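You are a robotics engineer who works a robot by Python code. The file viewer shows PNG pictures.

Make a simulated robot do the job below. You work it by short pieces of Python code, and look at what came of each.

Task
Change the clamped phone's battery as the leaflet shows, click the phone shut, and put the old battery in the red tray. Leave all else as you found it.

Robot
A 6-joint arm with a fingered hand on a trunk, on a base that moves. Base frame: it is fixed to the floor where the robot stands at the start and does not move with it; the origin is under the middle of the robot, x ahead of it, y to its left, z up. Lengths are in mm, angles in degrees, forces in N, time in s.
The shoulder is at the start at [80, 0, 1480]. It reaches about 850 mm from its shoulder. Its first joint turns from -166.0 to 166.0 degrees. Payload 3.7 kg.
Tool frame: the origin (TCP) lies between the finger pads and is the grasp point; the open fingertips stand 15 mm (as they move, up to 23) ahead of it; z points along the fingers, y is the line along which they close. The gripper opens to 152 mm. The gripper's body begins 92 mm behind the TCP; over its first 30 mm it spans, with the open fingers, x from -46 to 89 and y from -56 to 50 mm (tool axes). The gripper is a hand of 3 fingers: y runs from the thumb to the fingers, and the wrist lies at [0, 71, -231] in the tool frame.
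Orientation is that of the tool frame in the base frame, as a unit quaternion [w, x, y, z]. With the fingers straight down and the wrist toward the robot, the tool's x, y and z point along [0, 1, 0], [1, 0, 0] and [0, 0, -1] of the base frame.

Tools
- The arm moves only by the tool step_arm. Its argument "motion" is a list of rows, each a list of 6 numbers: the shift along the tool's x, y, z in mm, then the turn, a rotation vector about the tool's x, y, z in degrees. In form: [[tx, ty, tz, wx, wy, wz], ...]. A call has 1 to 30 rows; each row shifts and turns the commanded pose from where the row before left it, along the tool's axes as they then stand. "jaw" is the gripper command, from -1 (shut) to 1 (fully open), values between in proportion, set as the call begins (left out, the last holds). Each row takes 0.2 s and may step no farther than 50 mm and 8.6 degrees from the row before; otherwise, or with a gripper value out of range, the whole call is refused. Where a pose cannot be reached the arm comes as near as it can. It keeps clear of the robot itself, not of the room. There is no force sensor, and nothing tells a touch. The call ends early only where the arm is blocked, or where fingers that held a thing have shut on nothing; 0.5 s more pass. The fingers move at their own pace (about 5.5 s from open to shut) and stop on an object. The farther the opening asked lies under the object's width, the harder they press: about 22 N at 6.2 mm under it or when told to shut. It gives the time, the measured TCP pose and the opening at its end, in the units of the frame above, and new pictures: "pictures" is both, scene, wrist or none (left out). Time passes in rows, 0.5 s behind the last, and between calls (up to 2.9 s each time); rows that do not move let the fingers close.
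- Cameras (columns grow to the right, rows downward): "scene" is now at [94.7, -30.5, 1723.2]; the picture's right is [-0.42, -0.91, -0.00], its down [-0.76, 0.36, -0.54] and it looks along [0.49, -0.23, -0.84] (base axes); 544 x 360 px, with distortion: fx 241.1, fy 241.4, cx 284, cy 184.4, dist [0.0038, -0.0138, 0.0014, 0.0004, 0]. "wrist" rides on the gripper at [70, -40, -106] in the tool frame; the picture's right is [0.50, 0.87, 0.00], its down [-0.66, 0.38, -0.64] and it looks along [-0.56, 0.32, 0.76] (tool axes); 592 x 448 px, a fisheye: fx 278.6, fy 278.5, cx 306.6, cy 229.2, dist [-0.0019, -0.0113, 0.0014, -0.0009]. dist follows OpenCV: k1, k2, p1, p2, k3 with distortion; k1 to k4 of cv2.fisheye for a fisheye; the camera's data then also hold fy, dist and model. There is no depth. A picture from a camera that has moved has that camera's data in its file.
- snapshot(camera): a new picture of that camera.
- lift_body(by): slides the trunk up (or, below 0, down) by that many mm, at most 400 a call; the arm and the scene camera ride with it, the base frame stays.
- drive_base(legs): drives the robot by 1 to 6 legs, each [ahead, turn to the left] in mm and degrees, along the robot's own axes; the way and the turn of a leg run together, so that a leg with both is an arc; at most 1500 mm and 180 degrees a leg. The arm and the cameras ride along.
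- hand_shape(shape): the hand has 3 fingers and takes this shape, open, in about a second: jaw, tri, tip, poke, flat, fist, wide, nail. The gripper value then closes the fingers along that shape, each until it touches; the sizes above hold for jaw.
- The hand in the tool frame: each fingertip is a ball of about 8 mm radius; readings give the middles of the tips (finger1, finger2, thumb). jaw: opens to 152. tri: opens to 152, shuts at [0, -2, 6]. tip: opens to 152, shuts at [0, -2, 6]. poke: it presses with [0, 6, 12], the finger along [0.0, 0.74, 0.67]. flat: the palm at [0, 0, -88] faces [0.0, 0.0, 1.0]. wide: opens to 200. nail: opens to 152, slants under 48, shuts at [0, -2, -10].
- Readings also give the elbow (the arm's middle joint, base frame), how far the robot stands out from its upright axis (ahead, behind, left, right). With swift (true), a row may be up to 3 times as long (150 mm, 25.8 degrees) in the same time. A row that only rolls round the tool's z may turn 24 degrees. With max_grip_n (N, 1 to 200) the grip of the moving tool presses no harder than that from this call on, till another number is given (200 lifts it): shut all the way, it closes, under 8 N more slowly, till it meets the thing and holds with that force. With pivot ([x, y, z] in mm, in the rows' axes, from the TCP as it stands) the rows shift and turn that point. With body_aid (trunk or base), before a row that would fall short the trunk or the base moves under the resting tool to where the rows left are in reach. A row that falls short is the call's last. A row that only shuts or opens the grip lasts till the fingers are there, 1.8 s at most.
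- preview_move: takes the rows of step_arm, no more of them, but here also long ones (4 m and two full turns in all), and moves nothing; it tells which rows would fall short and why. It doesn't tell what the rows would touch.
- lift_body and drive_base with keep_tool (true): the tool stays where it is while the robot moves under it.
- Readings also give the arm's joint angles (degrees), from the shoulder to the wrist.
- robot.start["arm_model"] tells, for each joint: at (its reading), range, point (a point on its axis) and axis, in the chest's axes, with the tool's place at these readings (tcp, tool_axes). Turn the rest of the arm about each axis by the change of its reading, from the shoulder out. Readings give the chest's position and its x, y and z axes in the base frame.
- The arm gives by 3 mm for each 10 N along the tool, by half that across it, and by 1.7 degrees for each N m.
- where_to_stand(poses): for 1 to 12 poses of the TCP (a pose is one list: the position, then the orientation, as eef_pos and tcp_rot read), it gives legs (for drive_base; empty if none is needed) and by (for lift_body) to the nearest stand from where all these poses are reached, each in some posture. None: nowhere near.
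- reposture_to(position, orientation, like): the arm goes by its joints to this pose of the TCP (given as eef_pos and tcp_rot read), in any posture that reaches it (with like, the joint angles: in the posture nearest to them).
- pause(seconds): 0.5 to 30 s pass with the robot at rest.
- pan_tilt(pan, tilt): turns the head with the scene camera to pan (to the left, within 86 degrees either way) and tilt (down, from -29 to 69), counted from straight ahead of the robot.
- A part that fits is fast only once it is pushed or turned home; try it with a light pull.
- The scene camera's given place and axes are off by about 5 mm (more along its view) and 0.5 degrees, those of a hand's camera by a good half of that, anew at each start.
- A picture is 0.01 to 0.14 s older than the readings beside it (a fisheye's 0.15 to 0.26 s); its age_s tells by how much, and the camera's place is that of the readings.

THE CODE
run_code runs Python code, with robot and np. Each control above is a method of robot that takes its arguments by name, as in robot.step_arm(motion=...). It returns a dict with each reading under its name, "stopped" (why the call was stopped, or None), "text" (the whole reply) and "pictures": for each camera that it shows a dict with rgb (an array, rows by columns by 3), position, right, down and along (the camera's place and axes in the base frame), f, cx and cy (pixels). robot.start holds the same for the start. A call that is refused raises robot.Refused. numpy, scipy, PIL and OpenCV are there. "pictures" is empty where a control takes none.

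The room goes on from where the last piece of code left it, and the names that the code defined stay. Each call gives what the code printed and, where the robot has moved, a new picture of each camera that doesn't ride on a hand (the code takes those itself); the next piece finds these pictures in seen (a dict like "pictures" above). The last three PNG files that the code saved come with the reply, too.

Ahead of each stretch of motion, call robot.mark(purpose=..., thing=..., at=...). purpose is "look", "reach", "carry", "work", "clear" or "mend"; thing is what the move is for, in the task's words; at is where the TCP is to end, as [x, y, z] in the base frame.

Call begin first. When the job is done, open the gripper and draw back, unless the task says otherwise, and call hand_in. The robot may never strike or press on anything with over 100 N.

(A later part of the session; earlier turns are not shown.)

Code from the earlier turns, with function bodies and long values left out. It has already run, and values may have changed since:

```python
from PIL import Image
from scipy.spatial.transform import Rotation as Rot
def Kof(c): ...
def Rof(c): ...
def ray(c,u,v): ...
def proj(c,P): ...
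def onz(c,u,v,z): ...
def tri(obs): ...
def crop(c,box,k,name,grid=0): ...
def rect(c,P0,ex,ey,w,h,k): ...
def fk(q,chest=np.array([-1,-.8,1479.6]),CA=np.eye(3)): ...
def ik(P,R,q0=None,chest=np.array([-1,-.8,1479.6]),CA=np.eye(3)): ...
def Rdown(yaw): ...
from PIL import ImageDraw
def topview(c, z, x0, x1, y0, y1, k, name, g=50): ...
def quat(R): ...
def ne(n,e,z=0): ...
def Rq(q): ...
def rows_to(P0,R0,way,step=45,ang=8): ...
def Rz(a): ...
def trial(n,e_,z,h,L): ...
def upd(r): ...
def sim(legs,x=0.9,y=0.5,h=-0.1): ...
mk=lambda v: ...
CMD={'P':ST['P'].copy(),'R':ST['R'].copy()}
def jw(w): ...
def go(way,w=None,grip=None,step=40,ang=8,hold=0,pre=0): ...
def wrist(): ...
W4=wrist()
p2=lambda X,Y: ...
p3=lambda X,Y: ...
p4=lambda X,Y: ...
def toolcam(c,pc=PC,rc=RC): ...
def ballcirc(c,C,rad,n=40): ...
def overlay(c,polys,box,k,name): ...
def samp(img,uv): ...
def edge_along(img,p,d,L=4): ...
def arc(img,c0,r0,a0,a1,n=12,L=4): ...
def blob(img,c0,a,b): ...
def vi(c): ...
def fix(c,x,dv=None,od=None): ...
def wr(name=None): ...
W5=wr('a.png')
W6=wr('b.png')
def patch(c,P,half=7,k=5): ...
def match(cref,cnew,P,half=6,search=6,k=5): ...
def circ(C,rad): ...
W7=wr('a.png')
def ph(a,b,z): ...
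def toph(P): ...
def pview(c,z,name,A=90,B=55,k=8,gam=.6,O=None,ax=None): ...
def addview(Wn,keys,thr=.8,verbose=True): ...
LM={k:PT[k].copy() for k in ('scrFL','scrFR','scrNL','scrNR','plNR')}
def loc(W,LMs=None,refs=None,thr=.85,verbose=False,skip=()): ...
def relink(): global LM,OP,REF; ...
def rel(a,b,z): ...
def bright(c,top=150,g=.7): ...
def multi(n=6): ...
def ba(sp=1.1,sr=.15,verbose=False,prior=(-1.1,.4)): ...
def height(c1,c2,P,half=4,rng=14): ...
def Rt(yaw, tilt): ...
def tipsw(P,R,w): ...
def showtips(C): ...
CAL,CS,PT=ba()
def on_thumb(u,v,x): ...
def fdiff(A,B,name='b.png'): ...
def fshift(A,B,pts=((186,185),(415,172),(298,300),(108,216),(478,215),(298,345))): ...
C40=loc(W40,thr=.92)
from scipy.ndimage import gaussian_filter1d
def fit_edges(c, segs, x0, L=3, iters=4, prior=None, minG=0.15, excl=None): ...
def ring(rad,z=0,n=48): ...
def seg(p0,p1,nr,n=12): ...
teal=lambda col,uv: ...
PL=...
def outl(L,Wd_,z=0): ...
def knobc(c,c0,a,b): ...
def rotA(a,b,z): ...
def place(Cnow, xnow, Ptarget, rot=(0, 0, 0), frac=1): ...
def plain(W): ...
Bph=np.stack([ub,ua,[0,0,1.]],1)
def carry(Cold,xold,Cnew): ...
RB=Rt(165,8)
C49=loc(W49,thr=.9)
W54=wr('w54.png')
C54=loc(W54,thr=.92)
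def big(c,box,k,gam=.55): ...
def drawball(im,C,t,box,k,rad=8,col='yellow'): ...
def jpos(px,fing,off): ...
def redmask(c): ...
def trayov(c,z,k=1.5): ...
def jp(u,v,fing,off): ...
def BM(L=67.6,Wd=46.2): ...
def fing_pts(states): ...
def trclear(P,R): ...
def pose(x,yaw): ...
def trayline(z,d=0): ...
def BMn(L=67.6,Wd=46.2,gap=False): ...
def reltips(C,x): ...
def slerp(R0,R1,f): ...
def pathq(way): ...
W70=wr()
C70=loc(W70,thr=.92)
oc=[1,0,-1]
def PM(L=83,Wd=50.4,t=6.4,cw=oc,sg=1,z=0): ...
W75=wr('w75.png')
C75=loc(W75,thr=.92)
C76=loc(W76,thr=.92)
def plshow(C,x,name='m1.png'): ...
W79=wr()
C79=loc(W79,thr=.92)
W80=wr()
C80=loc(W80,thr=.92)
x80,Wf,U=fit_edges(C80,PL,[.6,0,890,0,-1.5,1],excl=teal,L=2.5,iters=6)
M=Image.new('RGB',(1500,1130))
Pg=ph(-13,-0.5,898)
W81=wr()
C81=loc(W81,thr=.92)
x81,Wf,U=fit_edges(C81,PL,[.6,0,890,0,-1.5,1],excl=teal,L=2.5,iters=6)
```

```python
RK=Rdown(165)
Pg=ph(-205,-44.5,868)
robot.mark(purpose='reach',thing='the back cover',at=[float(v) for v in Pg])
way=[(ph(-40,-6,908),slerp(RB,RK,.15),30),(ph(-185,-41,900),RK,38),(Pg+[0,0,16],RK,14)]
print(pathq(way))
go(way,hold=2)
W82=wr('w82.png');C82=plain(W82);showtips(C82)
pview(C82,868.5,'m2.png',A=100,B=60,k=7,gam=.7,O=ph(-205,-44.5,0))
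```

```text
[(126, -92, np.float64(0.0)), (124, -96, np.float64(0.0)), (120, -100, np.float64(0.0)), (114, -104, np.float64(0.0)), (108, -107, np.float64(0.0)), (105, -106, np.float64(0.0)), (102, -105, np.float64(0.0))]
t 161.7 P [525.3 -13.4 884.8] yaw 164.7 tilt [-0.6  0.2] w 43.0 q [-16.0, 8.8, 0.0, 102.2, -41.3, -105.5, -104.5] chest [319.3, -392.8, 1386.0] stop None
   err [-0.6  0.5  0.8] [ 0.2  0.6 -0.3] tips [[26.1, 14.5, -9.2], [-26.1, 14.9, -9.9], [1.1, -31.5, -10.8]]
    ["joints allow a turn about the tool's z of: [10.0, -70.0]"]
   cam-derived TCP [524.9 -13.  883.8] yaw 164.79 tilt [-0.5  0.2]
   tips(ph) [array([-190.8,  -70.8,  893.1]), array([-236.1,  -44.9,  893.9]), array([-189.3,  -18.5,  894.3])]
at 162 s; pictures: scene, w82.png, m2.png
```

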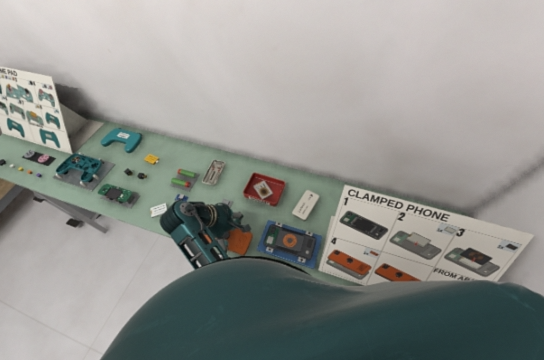

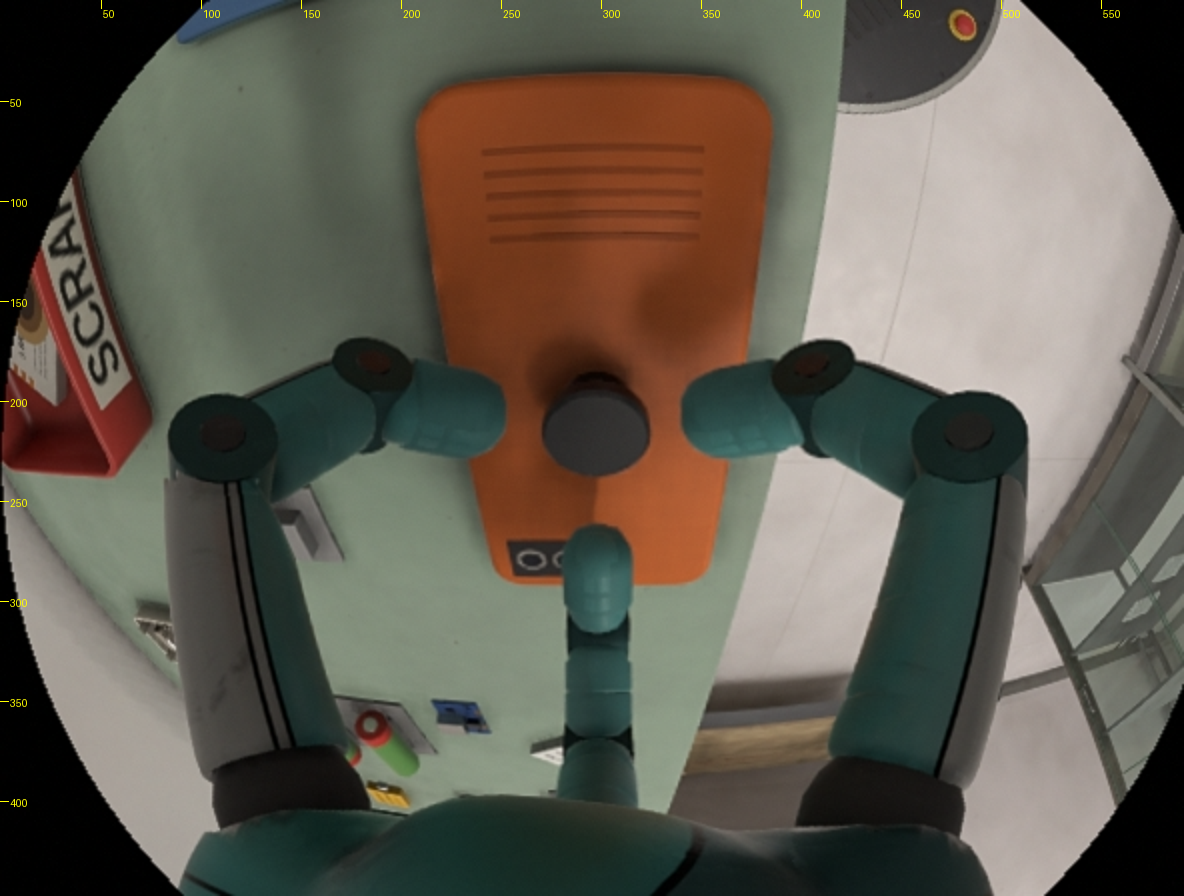

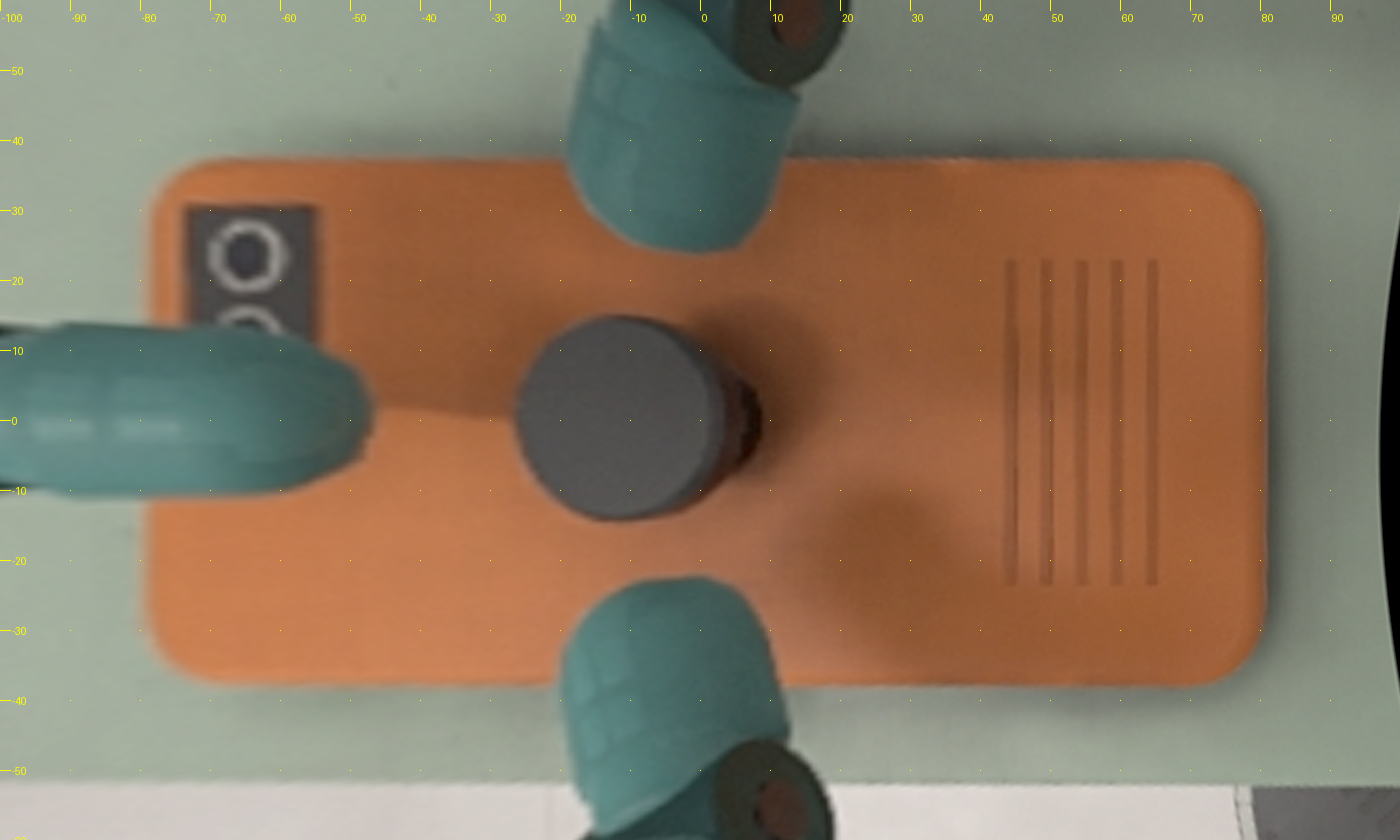

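```python
rc=[1,0,0]
FLAT=[]
for a0 in (44,49.05,54.1,59.15,64.2):
    for s in (1,-1): FLAT.append((*seg([a0+s*.85,-20,0],[a0+s*.85,20,0],[s,0,0],6),rc,1))
    for s in (1,-1): FLAT.append((*seg([a0-.1,s*23.1,0],[a0+.1,s*23.1,0],[0,s,0],2),rc,1))
FLAT+=[(*seg([-53.8,7,0],[-53.8,28,0],[1,0,0],14),oc,1),(*seg([-72.5,7,0],[-72.5,28,0],[-1,0,0],14),oc,1),(*seg([-70,30.6,0],[-56,30.6,0],[0,1,0],10),oc,1),(*seg([-70,4,0],[-56,4,0],[0,-1,0],10),oc,1)]
SIL=[(*seg([a0,s*38.1,-2.2],[a1,s*38.1,-2.2],[0,s,0],16),oc,-1) for s in (1,-1) for a0,a1 in ((18,68),(-68,-24))]
SIL+=[(*seg([80,-26,-8],[80,26,-8],[1,0,0],16),oc,-1),(*seg([-79.5,-26,-1],[-79.5,26,-1],[-1,0,0],16),oc,-1)]
t=np.radians(np.linspace(95,265,20));N_=np.stack([np.cos(t),np.sin(t),0*t],1);KN=[(N_*13+[0,0,14],N_,oc,1)]
xc0=np.array([0,0,892.2,0,0,0.]);xc82=np.array([-205,-44.5,869,0,0,0.])
for nm,Mo in (('flat',FLAT),('flat+sides',FLAT+SIL[:4]),('all',FLAT+SIL+KN)):
    print(nm)
    for c,x in ((CS[4],xc0),(CS[5],xc0),(CS[6],xc0),(C82,xc82)): xx,Wf,U=fit_edges(c,Mo,x,excl=teal,L=1.6,iters=6,minG=.08)
def dots(C,U,name,box=(170,10,430,320),k=4,extra=None):
    im=big(C,box,k,.7);D=ImageDraw.Draw(im)
    for UU,col in ((U,'yellow'),(extra,'cyan')):
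        if UU is None: continue
        for u,v in UU: a,b=(u+.5-box[0])*k,(v+.5-box[1])*k;D.ellipse([a-1.2,b-1.2,a+1.2,b+1.2],fill=col)
    im.save(name)
dots(C82,U,'m1.png',extra=proj(C82,Wf(xx,np.concatenate([s[0] for s in Mo]))))
```

```text
flat
   fit [ -0.02  -0.19 892.08  -0.27   0.22  -0.09] n 128 med px 0.10220783361036531
   fit [  0.04  -0.22 891.93  -0.76   0.34  -0.12] n 128 med px 0.1102357891217424
   fit [  0.07  -0.11 892.02  -0.59   0.33  -0.11] n 128 med px 0.14385273887785605
   fit [-204.4   -44.82  869.39    0.33    0.11   -0.13] n 112 med px 0.1143270883854074
flat+sides
   fit [ -0.02  -0.2  892.03   0.71  -0.03  -0.11] n 171 med px 0.11689254143293433
   fit [  0.1   -0.17 892.03   0.14   0.04  -0.11] n 160 med px 0.15050500192466376
   fit [  0.12  -0.07 892.08   0.1    0.1   -0.1 ] n 152 med px 0.15080913500050683
   fit [-204.46  -44.85  869.21    0.16    0.22   -0.11] n 176 med px 0.13215721246919915
all
   fit [  0.05  -0.12 892.37   0.55  -0.3   -0.08] n 223 med px 0.13925824219009483
   fit [  0.24  -0.12 892.43   0.51  -0.32  -0.07] n 208 med px 0.23239892687092423
   fit [  0.26  -0.02 892.38   0.5   -0.19  -0.08] n 195 med px 0.22088379967349517
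   fit [-204.37  -44.81  869.48   -0.1     0.14   -0.11] n 221 med px 0.2186960664697296
at 162 s; pictures: m1.png
```

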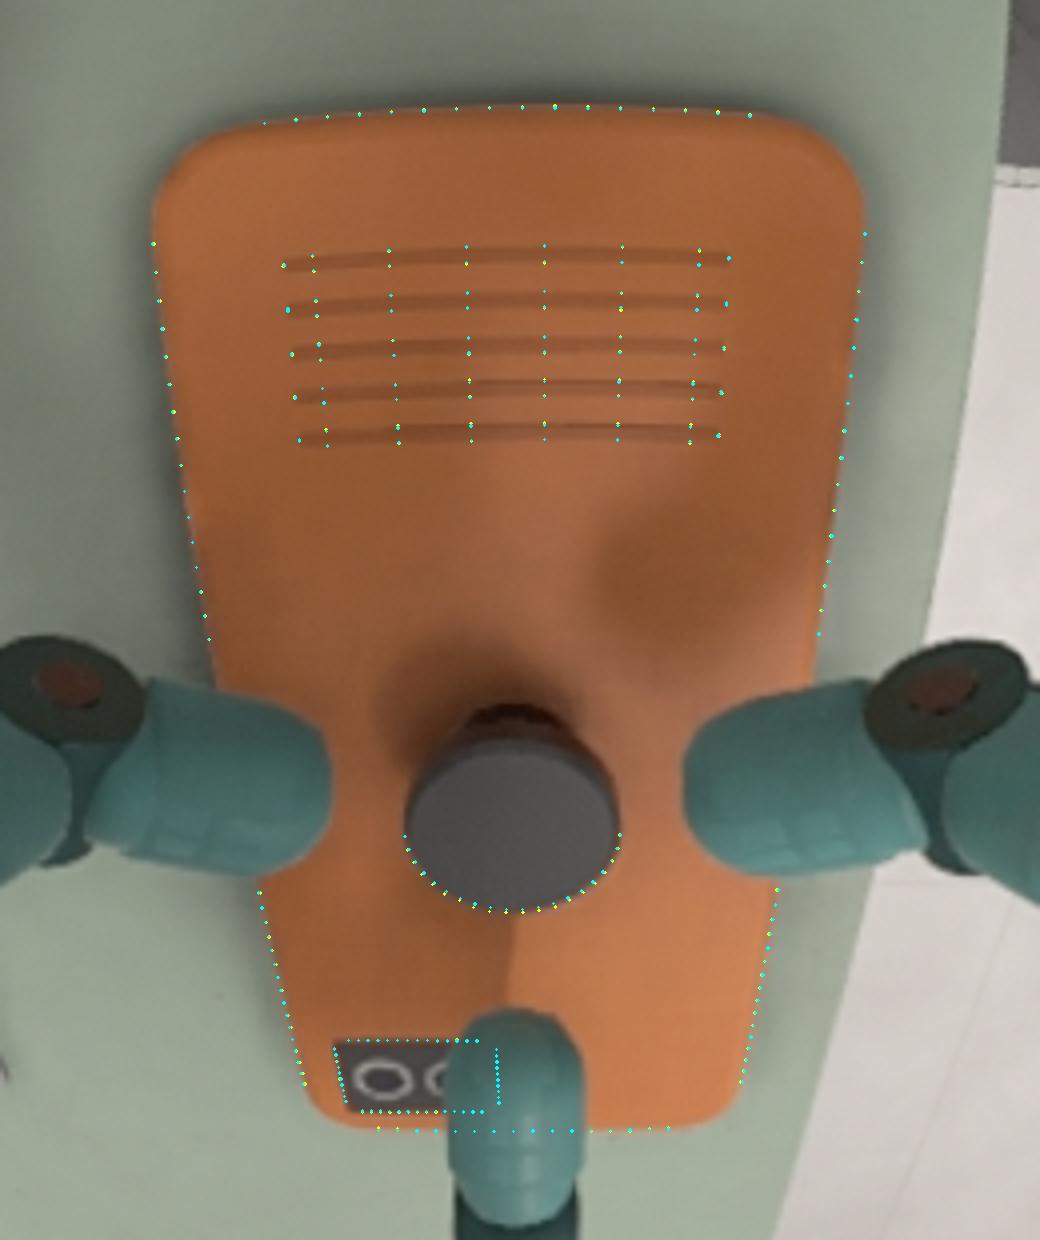

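```python
CV=FLAT+SIL[:4];XS=np.array([.05,-.15,892.05,.15,.05,-.1])
def fc(C,x,L=2): return fit_edges(C,CV,x,excl=teal,L=L,iters=6,minG=.08)[0]
x82=fc(C82,xc82)
go([(rel(.9,0,-15.7),RK,8)],hold=1)
W83=wr();C83=plain(W83);x83=fc(C83,x82);reltips(C83,x83)
go([],w=12,grip=18,hold=3)
W84=wr();C84=plain(W84);x84=fc(C84,x83);reltips(C84,x84)
big(C84,(170,10,430,330),4,.7).save('m1.png')
```

```text
fit [-204.46  -44.85  869.21    0.16    0.22   -0.11] n 176 med px 0.13215656745939877
t 162.5 P [524.7 -13.4 869.5] yaw 164.7 tilt [-0.6  0.2] w 43.0 q [-16.1, 8.2, 0.0, 99.7, -40.8, -103.2, -102.3] chest [319.3, -392.9, 1386.0] stop None
   err [-1.4  1.3  1.2] [ 0.2  0.6 -0.3] tips [[26.1, 14.5, -9.2], [-26.1, 14.9, -9.9], [1.1, -31.5, -10.8]]
    ["joints allow a turn about the tool's z of: [20.0, -70.0]"]
   cam-derived TCP [525.9 -13.6 868.5] yaw 164.86 tilt [-0.6  0.1]
   fit [-204.69  -43.06  869.15    0.27    0.18   -0.03] n 175 med px 0.14682520237308364
   tips in part frame [array([ 14.7, -26.8,   8.9]), array([-30.6,  -0.9,   9.3]), array([16.2, 25.6,  9.7])]
t 164.1 P [525.  -13.4 869.3] yaw 164.7 tilt [-0.6  0.2] w 21.8 q [-16.0, 8.2, 0.0, 99.7, -40.8, -103.1, -102.3] chest [319.4, -392.7, 1386.0] stop None
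   err [-1.1  1.3  1. ] [ 0.2  0.6 -0.3] tips [[14.9, 8.2, -10.9], [-15.3, 8.9, -12.7], [0.5, -19.0, -11.8]]
    ["joints allow a turn about the tool's z of: [20.0, -70.0]"]
   cam-derived TCP [526.3 -13.6 868.4] yaw 164.86 tilt [-0.6  0.1]
   fit [-205.45  -42.55  873.34   -0.3     0.48   -1.51] n 180 med px 0.15648934691218525
   tips in part frame [array([  9.5, -15.8,   6. ]), array([-17.4,  -1.9,   7.6]), array([ 9.9, 15. ,  6.8])]
at 164 s; pictures: scene, m1.png
```

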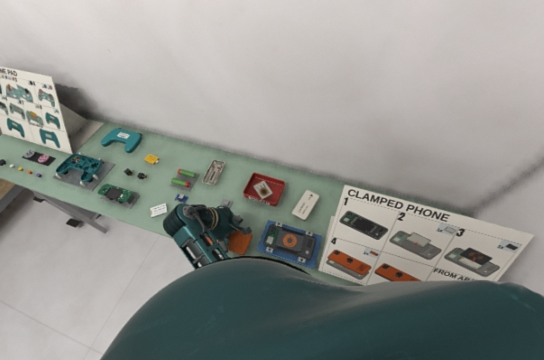

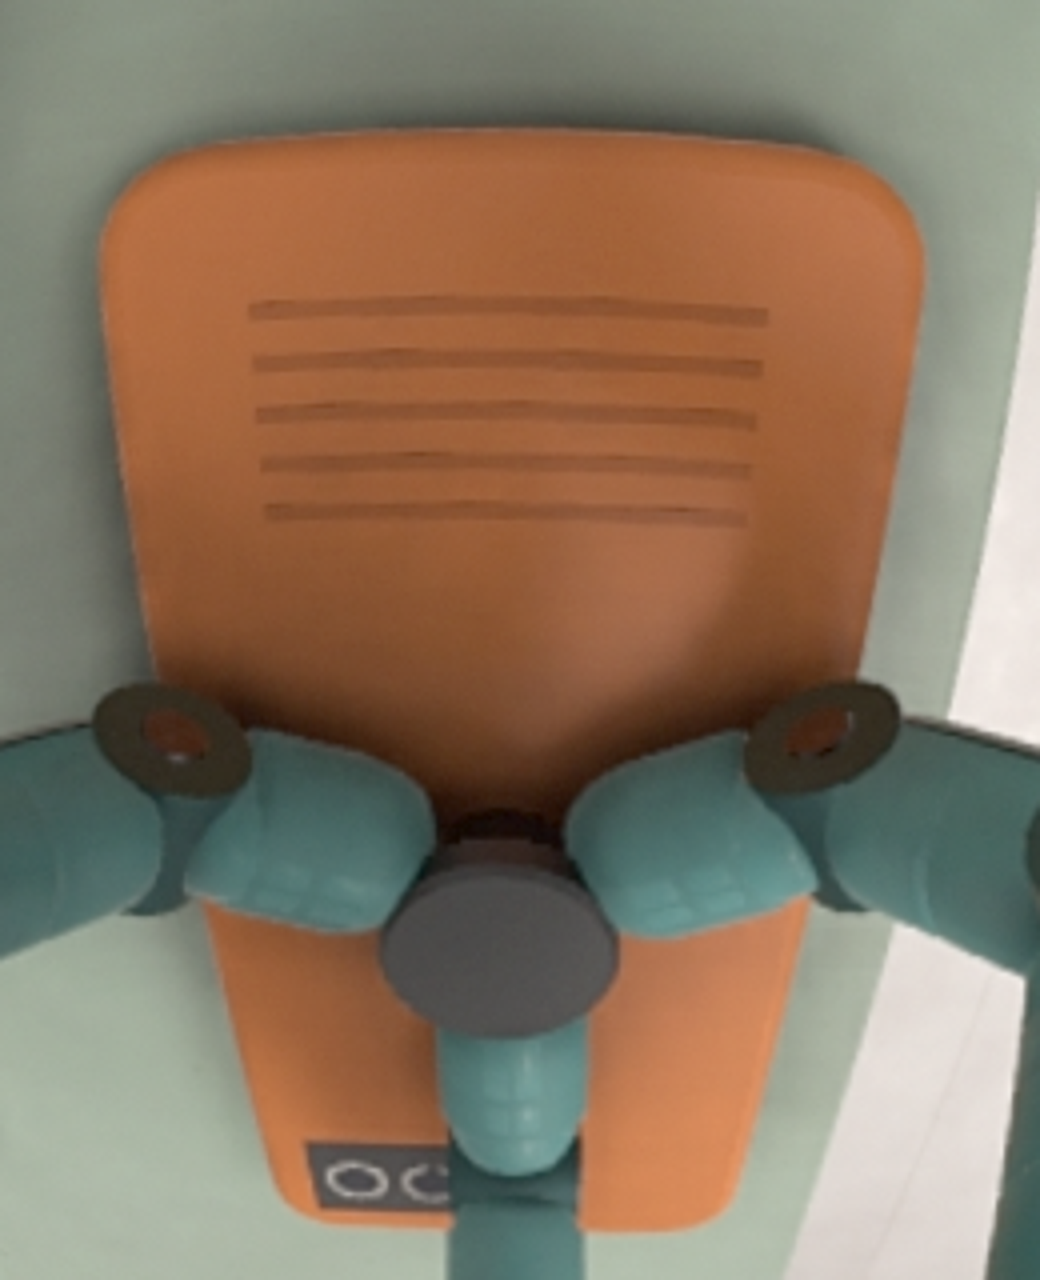

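```python
# edge model of the clamp, taken from picture 81
def mkfix(c):
    cam=toph(c['position']);out=[]
    def add(p0,p1,nr,z,cw,sg,n=8):
        pts,nrs=seg(list(p0)+[882],list(p1)+[882],list(nr)+[0],n);keep=[]
        for p in pts:
            t=np.arange(-1.5,1.51,.05);q=p+t[:,None]*nrs[0];col=samp(c['rgb'].astype(float),proj(c,np.array([ph(*k) for k in q])))
            gg=gaussian_filter1d(col@np.array(cw),5,order=1)*sg;i=gg.argmax()
            if gg[i]>.1 and 0<i<len(t)-1: keep.append(cam+(q[i]-cam)*(z-cam[2])/(882-cam[2])-[0,0,882])
        if keep: out.append((np.array(keep),nrs[:len(keep)],cw,sg))
    for s in (1,-1):
        add((44,s*49.4),(61,s*49.4),(0,s),880.5,[1,0,0],-1)
        add((-59,s*49.2),(-43,s*49.2),(0,s),880.5,[1,0,0],-1)
        add((41.8,s*45.5),(41.8,s*48),(-1,0),880.5,[1,0,0],-1,4)
        add((63.2,s*45.5),(63.2,s*48),(1,0),880.5,[1,0,0],-1,4)
        add((-61.3,s*45.5),(-61.3,s*47.5),(-1,0),880.5,[1,0,0],-1,4)
        add((15,s*47.9),(39,s*47.9),(0,s),866.6,[0,-1,1],-1)
        add((67,s*47.9),(86,s*47.9),(0,s),866.6,[0,-1,1],-1)
    return out
FX=mkfix(C81)
def loc2(W,L=3.5):
    c=plain(W)
    def ex(col,uv): return teal(col,uv) or ((col[:,0]>1.5*col[:,2])&(col[:,0]>1.25*col[:,1])).mean()>.15
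    xf,Wf_,U=fit_edges(c,FX,np.array([0,0,882.,0,0,0]),excl=ex,L=L,iters=6,minG=.1,prior=[1.5,1.5,1.5,.1,.1,.2])
    Q=(Bph@Rot.from_rotvec(np.radians(xf[3:6])).as_matrix()@Bph.T).T;d=dict(c)
    for k in ('position','P'): d[k]=ph(0,0,882)+Q@(c[k]-ph(*xf[:3]))
    for k in ('right','down','along','R'): d[k]=Q@c[k]
    d['U']=U;print('   TCP(ph)',toph(d['P']).round(2),'true-cmd',(toph(d['P'])-toph(CMD['P'])).round(2));return d
for W_,C_ in ((W81,C81),(W70,C70),(W79,C79),(W75,C75),(W54,C54)): d=loc2(W_);print('      vs',toph(C_['P']))
Pp,Rp=place(C84,x84,ph(0.05,0.8,907),rot=(0,0,-.1))
print(toph(Pp),'cam',toph(Pp+Rp@np.array([70,-40,-106])))
```

```text
fit [ -0.3    0.12 882.61   0.     0.04   0.21] n 33 med px 0.004048496840555279
   TCP(ph) [-12.6   0.6 895.9] true-cmd [191.5  45.1  27.6]
      vs [-12.6   0.7 895.9]
   fit [  0.27   0.48 882.52   0.     0.07   0.06] n 32 med px 0.12217685210665472
   TCP(ph) [-18.9   0.9 895.9] true-cmd [185.2  45.4  27.6]
      vs [-19.    0.9 896.4]
   fit [ -0.36   0.66 880.5    0.    -0.02   0.07] n 32 med px 0.19390018162125586
   TCP(ph) [-11.2   1.6 896.8] true-cmd [192.8  46.1  28.5]
      vs [-11.4   1.6 897. ]
   fit [  0.     0.66 884.08   0.01   0.08   0.07] n 35 med px 0.15625166850264166
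   TCP(ph) [-16.4  -2.6 896.2] true-cmd [187.7  41.9  27.9]
      vs [-16.6  -2.5 896.3]
   fit [ -0.35   0.5  883.88   0.01  -0.02   0.09] n 23 med px 0.15862387391240987
   TCP(ph) [-16.9   0.4 907. ] true-cmd [187.2  44.9  38.6]
      vs [-17.1   0.4 907.4]
[  1.5  -1.1 902. ] cam [  81.2   -0.1 1008.6]
at 164 s; pictures: none, as the robot has not moved
```

```python
robot.mark(purpose='carry',thing='the back cover',at=[float(v) for v in Pp-[0,0,15]])
way=[(rel(3,1,20),slerp(RK,Rp,.1),10),(ph(-182,-38,908),slerp(RK,Rp,.3),29),(ph(-28,-5,913),Rp,32),(Pp+[0,0,5],Rp,15),(Pp,Rp,6)]
print(pathq(way))
go(way,hold=2)
W85=wr();C85=loc2(W85);x85=fc(C85,carry(C84,x84,C85));reltips(C85,x85)
dots(C85,C85['U'],'m1.png',box=(140,10,460,330))
```

```text
[(101, -104, np.float64(0.0)), (102, -105, np.float64(0.0)), (103, -106, np.float64(0.0)), (109, -107, np.float64(0.0)), (114, -106, np.float64(0.0)), (118, -103, np.float64(0.0)), (121, -101, np.float64(0.0)), (124, -98, np.float64(0.0)), (126, -94, np.float64(0.0)), (126, -93, np.float64(0.0)), (126, -92, np.float64(0.0)), (126, -90, np.float64(0.0)), (125, -89, np.float64(0.0))]
t 167.6 P [ 622.2 -202.3  904.8] yaw 166.4 tilt [-0.1 -0.2] w 21.8 q [21.3, -7.6, 0.0, 125.4, -29.7, -89.9, -137.5] chest [319.4, -392.9, 1386.0] stop None
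   err [ 1.  -0.2  2.8] [ 0.2  0.5 -0.1] tips [[14.9, 8.2, -10.9], [-15.3, 8.9, -12.7], [0.5, -19.0, -11.8]]
    ["joints allow a turn about the tool's z of: [40.0, -30.0]"]
   cam-derived TCP [ 621.7 -202.6  903.4] yaw 166.41 tilt [-0.2 -0.3]
   fit [  0.1   -0.56 883.26  -0.01   0.01   0.25] n 18 med px 0.2229646985750671
   TCP(ph) [  2.   -0.2 902.1] true-cmd [0.5 0.9 0.2]
   fit [  1.65   1.23 907.14   0.45  -0.11  -0.19] n 167 med px 0.16616777364828655
   tips in part frame [array([  9.5, -15.7,   6.1]), array([-17.4,  -1.8,   7.7]), array([ 9.9, 15.1,  6.6])]
at 168 s; pictures: scene, m1.png
```

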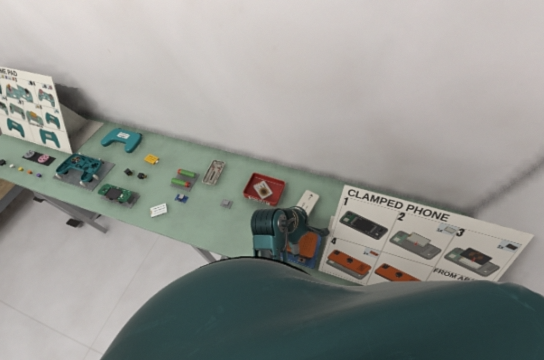

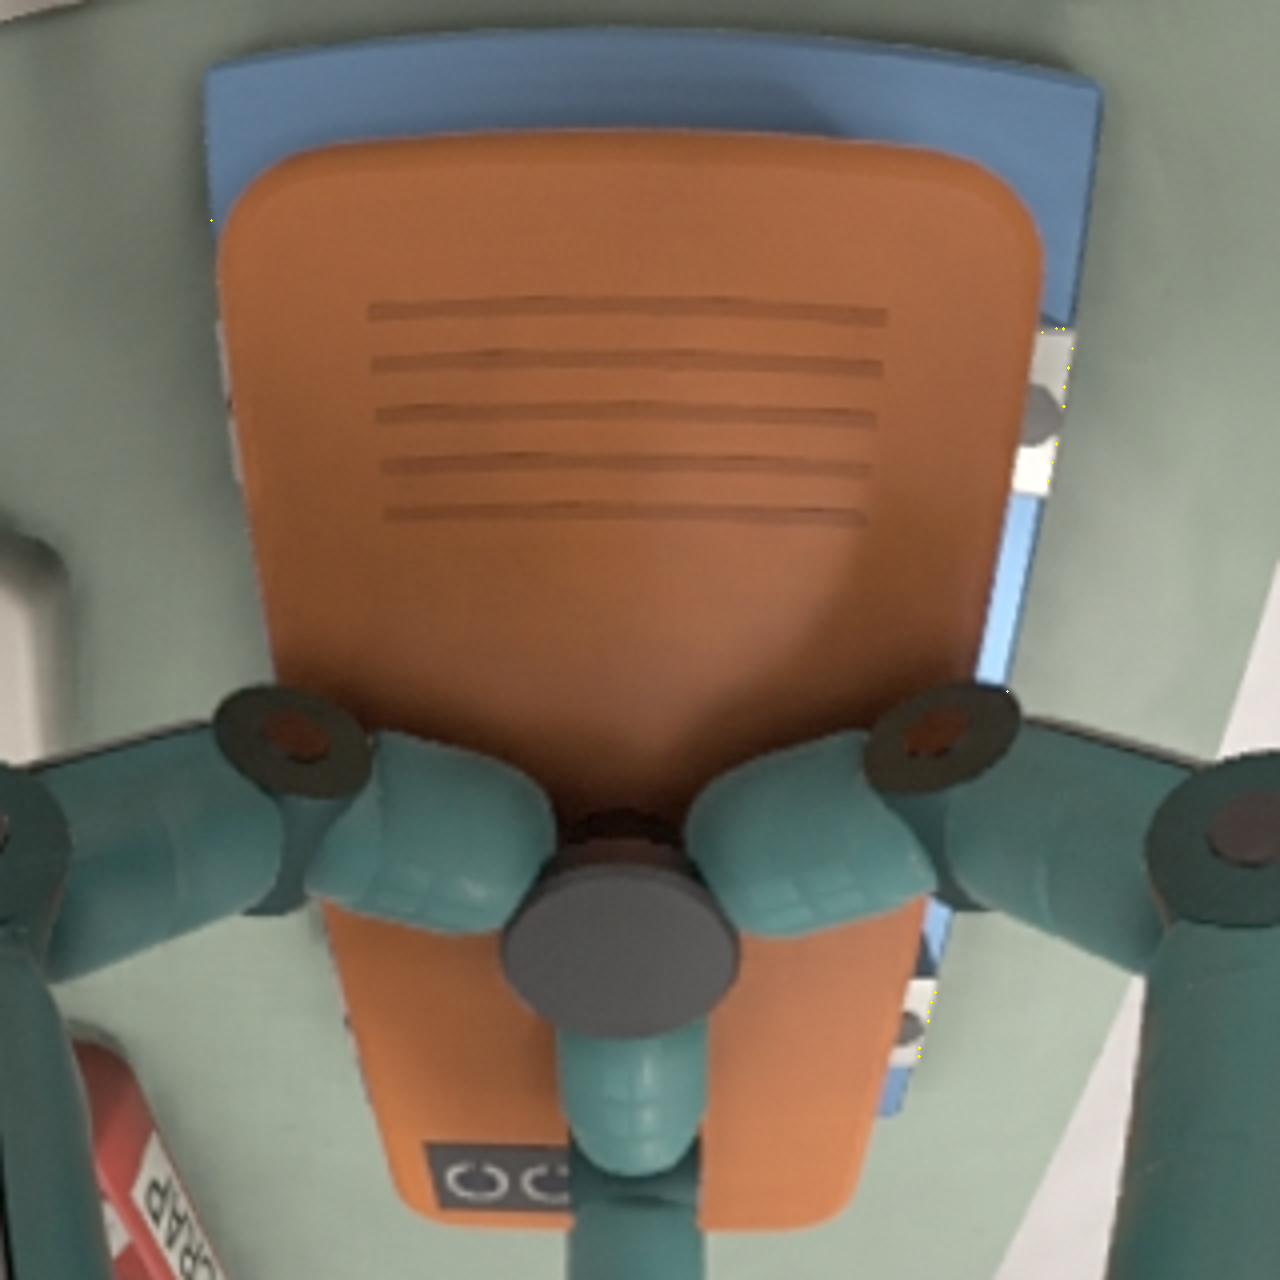

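```python
def mkfix2(refs):
    out=[]
    def add(p0,p1,nr,z,cw,sg,n=8,Ls=2.2):
        pts,nrs=seg(list(p0)+[z],list(p1)+[z],list(nr)+[0],n);res=[]
        for c in refs:
            ts=[]
            for p in pts:
                t=np.arange(-Ls,Ls+.01,.05);q=p+t[:,None]*nrs[0];uv=proj(c,np.array([ph(*k) for k in q]))
                if uv[:,1].min()<2: continue
                col=samp(c['rgb'].astype(float),uv)
                if teal(col,uv): continue
                gg=gaussian_filter1d(col@np.array(cw),5,order=1)*sg;i=gg.argmax()
                if gg[i]>.1 and 0<i<len(t)-1: ts.append(t[i])
            if len(ts)>1: res.append(np.median(ts))
        print(p0,p1,np.round(res,2).tolist())
        if res: out.append((pts+np.median(res)*nrs-[0,0,882],nrs,cw,sg))
    for s in (1,-1):
        add((44,s*50),(61,s*50),(0,s),880.5,[1,0,0],-1)
        add((-61,s*50),(-44,s*50),(0,s),880.5,[1,0,0],-1)
        add((41.4,s*46),(41.4,s*48.5),(-1,0),880.5,[1,0,0],-1,4)
        add((63,s*46),(63,s*48.5),(1,0),880.5,[1,0,0],-1,4)
        add((-63,s*46),(-63,s*48),(-1,0),880.5,[1,0,0],-1,4)
        add((-41.4,s*46),(-41.4,s*48),(1,0),880.5,[1,0,0],-1,4)
        add((12,s*55.3),(32,s*55.3),(0,s),866.6,[-1,0,1],-1)
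        add((66,s*55.3),(90,s*55.3),(0,s),866.6,[-1,0,1],-1,12)
        add((93.5,s*5),(93.5,s*52),(1,0),866.6,[-1,0,1],-1,12)
    return out
teal0=teal
def teal(col,uv): return ((col[:,1]>1.45*col[:,0])&(col[:,2]<1.13*col[:,1])&(col[:,2]>.88*col[:,1])).mean()>.1
FX=mkfix2([C81,C70,C75,C76,C49,C54,C40,CS[4]])
C85=loc2(W85,L=2);x85=fit_edges(C85,CV,carry(C84,x84,C85),excl=teal0,L=2,iters=6,minG=.08)[0]
def fc(C,x,L=2): return fit_edges(C,CV,x,excl=teal0,L=L,iters=6,minG=.08)[0]
dots(C85,C85['U'],'m1.png',box=(140,10,460,330))
for W_ in (W4,W5,W6): d=loc2(W_);fc(d,XS)
```

```text
(44, 50) (61, 50) [-0.08, 0.05, -0.13, 0.02, 0.82, 0.05, -0.05, 0.1]
(-61, 50) (-44, 50) [-0.05, 0.37, 0.45, 0.55, 0.55, 1.8, 0.07, 0.32]
(41.4, 46) (41.4, 48.5) [-0.0, 0.22, 0.17, 0.17, -0.53, 0.35, 0.17, 0.32]
(63, 46) (63, 48.5) [0.15, -0.03, -0.03, -0.15, -0.33, -0.08, -0.28]
(-63, 46) (-63, 48) [0.05, 0.55, 0.17, -0.2, 0.82, 0.2, 0.17]
(-41.4, 46) (-41.4, 48) [0.72, -0.1, -0.2, 0.35, -0.08, 0.22, -0.18]
(12, 55.3) (32, 55.3) [-0.6, -0.5, -0.65, -0.5, 0.12, -0.53, -0.63, -0.68]
(66, 55.3) (90, 55.3) [-0.9, -0.7, -0.85, -0.7, -0.6, -0.8, -0.7]
(93.5, 5) (93.5, 52) [1.4]
(44, -50) (61, -50) [0.1, 0.4, 0.15, 0.22, 0.42, 0.17, 0.05]
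(-61, -50) (-44, -50) [-0.15, 0.12, -0.1, -0.15, 0.15, 0.3, 0.07, -0.0]
(41.4, -46) (41.4, -48.5) [-0.03, -0.1, 0.6, 1.15, -0.58, 0.02, -0.03, 0.07]
(63, -46) (63, -48.5) [-0.55, -0.18, -0.15, -0.25, -0.15, -0.33, -0.75]
(-63, -46) (-63, -48) [0.45, 1.15, 0.45, 1.0, 0.92, 0.45, 0.25]
(-41.4, -46) (-41.4, -48) [-0.6, -1.03, -0.5, -0.75, -0.45, -0.55, -0.58]
(12, -55.3) (32, -55.3) [-0.43, -0.2, -0.58, -0.45, -0.45, -0.13, -0.4, -0.38]
(66, -55.3) (90, -55.3) [-0.15, 0.15, -0.2, -0.05, -0.0, -0.1, -0.15]
(93.5, -5) (93.5, -52) [1.15]
   fit [ -0.62  -0.49 883.2   -0.01   0.13   0.13] n 90 med px 0.15444171445850188
   TCP(ph) [  2.7  -0.3 902.2] true-cmd [1.2 0.8 0.3]
   fit [  2.31   1.16 907.21   0.45  -0.23  -0.07] n 167 med px 0.16616833382631171
   fit [  1.24   0.99 882.01   0.03  -0.15   0.15] n 123 med px 0.12398656889566909
   TCP(ph) [ -8.1   1.1 976.4] true-cmd [-9.6  2.2 74.4]
   fit [  0.11  -0.18 892.17   0.76   0.06  -0.16] n 171 med px 0.11607305026295635
   fit [ -0.96   1.   882.3    0.09  -0.21   0.12] n 95 med px 0.12801285459820602
   TCP(ph) [ -0.7  -1.9 906.3] true-cmd [-2.1 -0.8  4.4]
   fit [  0.08  -0.21 892.07   0.06   0.35  -0.16] n 159 med px 0.14809900174882945
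   fit [ -0.08   1.01 882.04   0.    -0.08   0.02] n 99 med px 0.10809553936821821
   TCP(ph) [  2.4  -3.2 905.4] true-cmd [ 0.9 -2.1  3.5]
   fit [  0.02  -0.25 891.93   0.21   0.23  -0.15] n 152 med px 0.1560553628140836
at 168 s; pictures: m1.png
```

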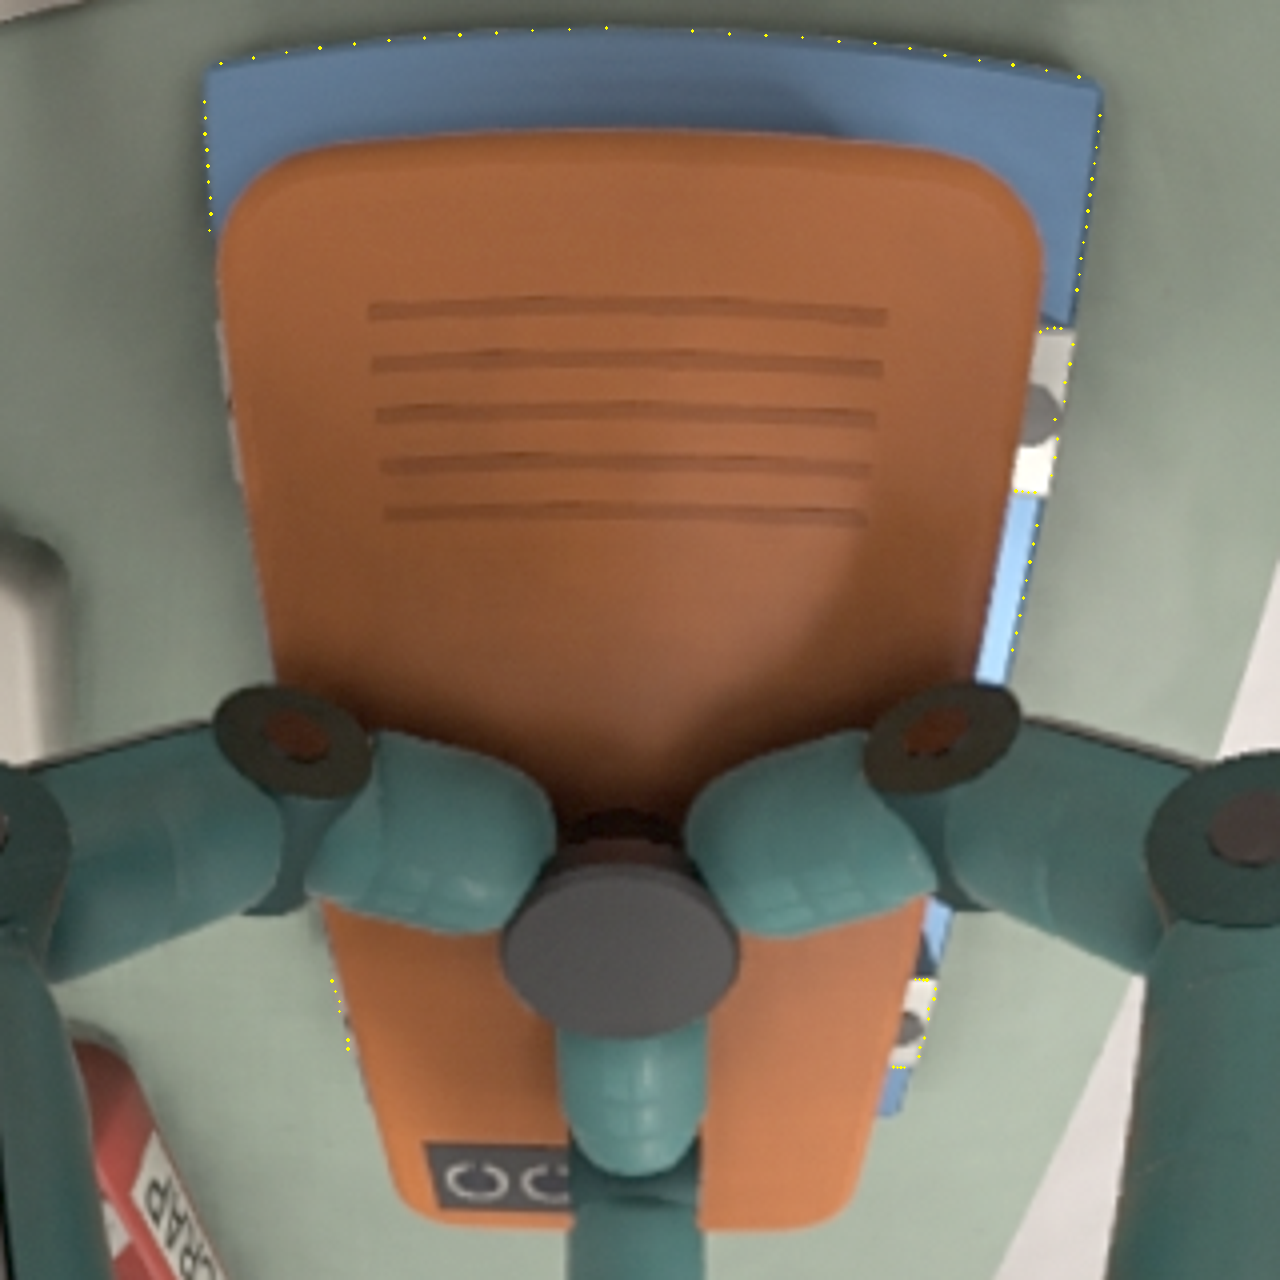

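```python
XS=np.array([.07,-.2,892.05,.15,.15,-.15])
Pp,Rp=place(C85,x85,ph(.07,-.2,898.5),rot=(-.2,.3,-.05),frac=0)
go([(Pp+[0,0,4],Rp,6),(Pp,Rp,4)],hold=1)
W86=wr();C86=loc2(W86,L=2.5);x86=fc(C86,carry(C85,x85,C86));reltips(C86,x86)
dots(C86,C86['U'],'m1.png',box=(140,10,460,330))
```

```text
t 168.7 P [ 617.9 -200.4  894.4] yaw 166.4 tilt [-0.2 -0.3] w 21.8 q [20.5, -8.3, 0.0, 124.1, -30.1, -88.5, -135.8] chest [319.4, -392.9, 1386.0] stop None
   err [-1.4 -0.2  1.2] [-0.2  0.3 -0. ] tips [[14.9, 8.2, -10.9], [-15.3, 8.9, -12.7], [0.5, -19.0, -11.8]]
    ["joints allow a turn about the tool's z of: [40.0, -30.0]"]
   cam-derived TCP [ 619.9 -200.4  894.5] yaw 166.42 tilt [-0.2 -0.3]
   fit [ -0.41   0.73 883.     0.14  -0.02   0.13] n 126 med px 0.10538420355922402
   TCP(ph) [ -0.   -2.7 893.5] true-cmd [ 0.8 -0.2  0.2]
   fit [ -0.42  -1.18 898.44   0.45  -0.02  -0.06] n 157 med px 0.18345674625738748
   tips in part frame [array([  9.5, -15.7,   6.2]), array([-17.4,  -1.8,   7.7]), array([ 9.9, 15.1,  6.6])]
at 169 s; pictures: scene, m1.png
```

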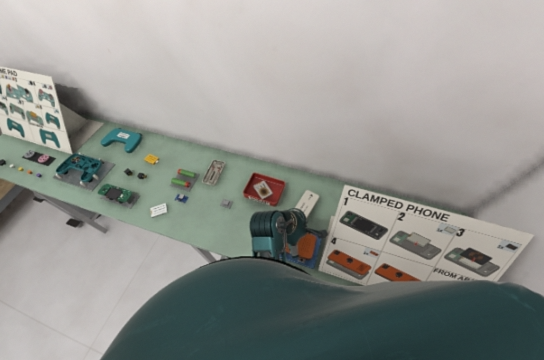

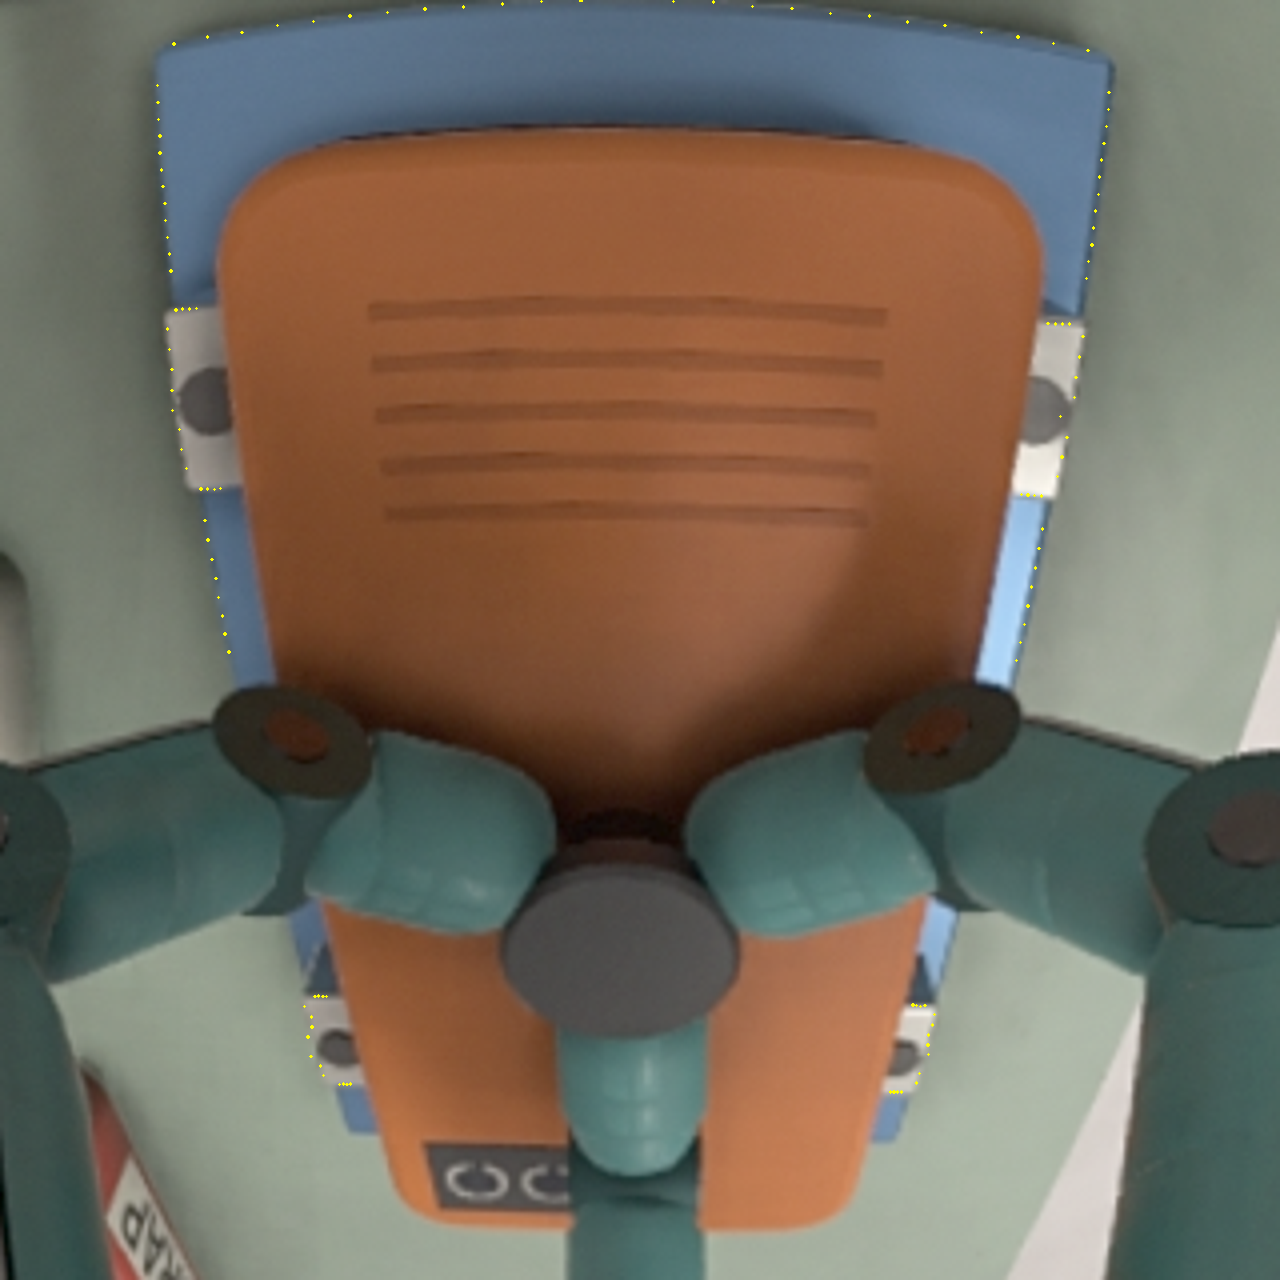

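```python
go([(rel(.4,.8,-1.5),CMD['R'],3),(rel(.4,.8,-4.5),CMD['R'],3)],hold=1)
W87=wr();C87=loc2(W87,L=2.5);x87=fc(C87,carry(C86,x86,C87));reltips(C87,x87)
```

```text
t 169.8 P [ 619.7 -200.3  890.3] yaw 166.2 tilt [-0.2 -0.3] w 21.7 q [20.6, -8.4, 0.0, 123.0, -30.1, -87.4, -135.3] chest [319.4, -392.8, 1386.0] stop None
   err [-0.5  0.1  1.6] [-0.2  0.3 -0.2] tips [[14.9, 8.2, -10.9], [-15.3, 8.9, -12.7], [0.1, -17.9, -12.4]]
    ["joints allow a turn about the tool's z of: [40.0, -30.0]"]
   cam-derived TCP [ 620.7 -200.4  889.9] yaw 166.34 tilt [-0.3 -0.4]
   fit [ -0.25   0.28 883.6   -0.01   0.05   0.07] n 125 med px 0.1032452643450856
   TCP(ph) [ -0.1  -1.5 888.3] true-cmd [ 0.3  0.2 -0.4]
   fit [ -0.4   -0.01 893.39   0.65   0.1   -0.11] n 161 med px 0.24317286541277888
   tips in part frame [array([  9.4, -15.7,   6.2]), array([-17.4,  -1.8,   7.5]), array([ 8.9, 14.3,  7.2])]
at 170 s; pictures: scene
```

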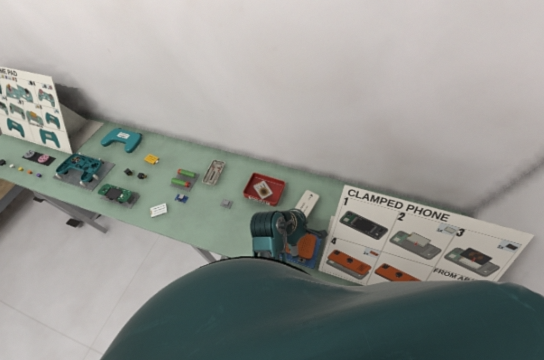

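```python
P_seat=rel(.3,-.1,-1.35)
Pg=P_seat+[0,0,-7]
robot.mark(purpose='work',thing='the back cover',at=[float(v) for v in Pg])
go([(Pg,CMD['R'],2.8)],hold=2)
W88=wr();C88=loc2(W88,L=2.5);x88=fc(C88,XS);reltips(C88,x88)
dots(C88,C88['U'],'m1.png',box=(140,0,460,320))
```

```text
t 171.3 P [ 619.3 -199.8  887. ] yaw 166.2 tilt [0.  0.2] w 23.3 q [20.8, -8.6, 0.0, 122.5, -29.9, -86.4, -134.8] chest [318.6, -393.9, 1386.3] stop None
   err [-0.9  0.9  6.6] [ 0.3  0.1 -0.2] tips [[14.3, 8.0, -12.6], [-15.3, 8.9, -12.7], [0.1, -17.9, -12.4]]
    ["joints allow a turn about the tool's z of: [40.0, -30.0]"]
   cam-derived TCP [ 620.5 -199.5  886.3] yaw 166.19 tilt [-0.1 -0. ]
   fit [ -1.34   0.25 882.61  -0.08  -0.     0.01] n 124 med px 0.19487806720132628
   TCP(ph) [  0.1  -1.4 885.6] true-cmd [0.2 0.4 5.2]
   fit [ -0.18  -0.08 891.59   0.18   0.06  -0.08] n 162 med px 0.14822307741013907
   tips in part frame [array([  9. , -15.2,   6.7]), array([-17.4,  -1.8,   6.7]), array([ 9. , 14.3,  6.4])]
at 171 s; pictures: scene, m1.png
```

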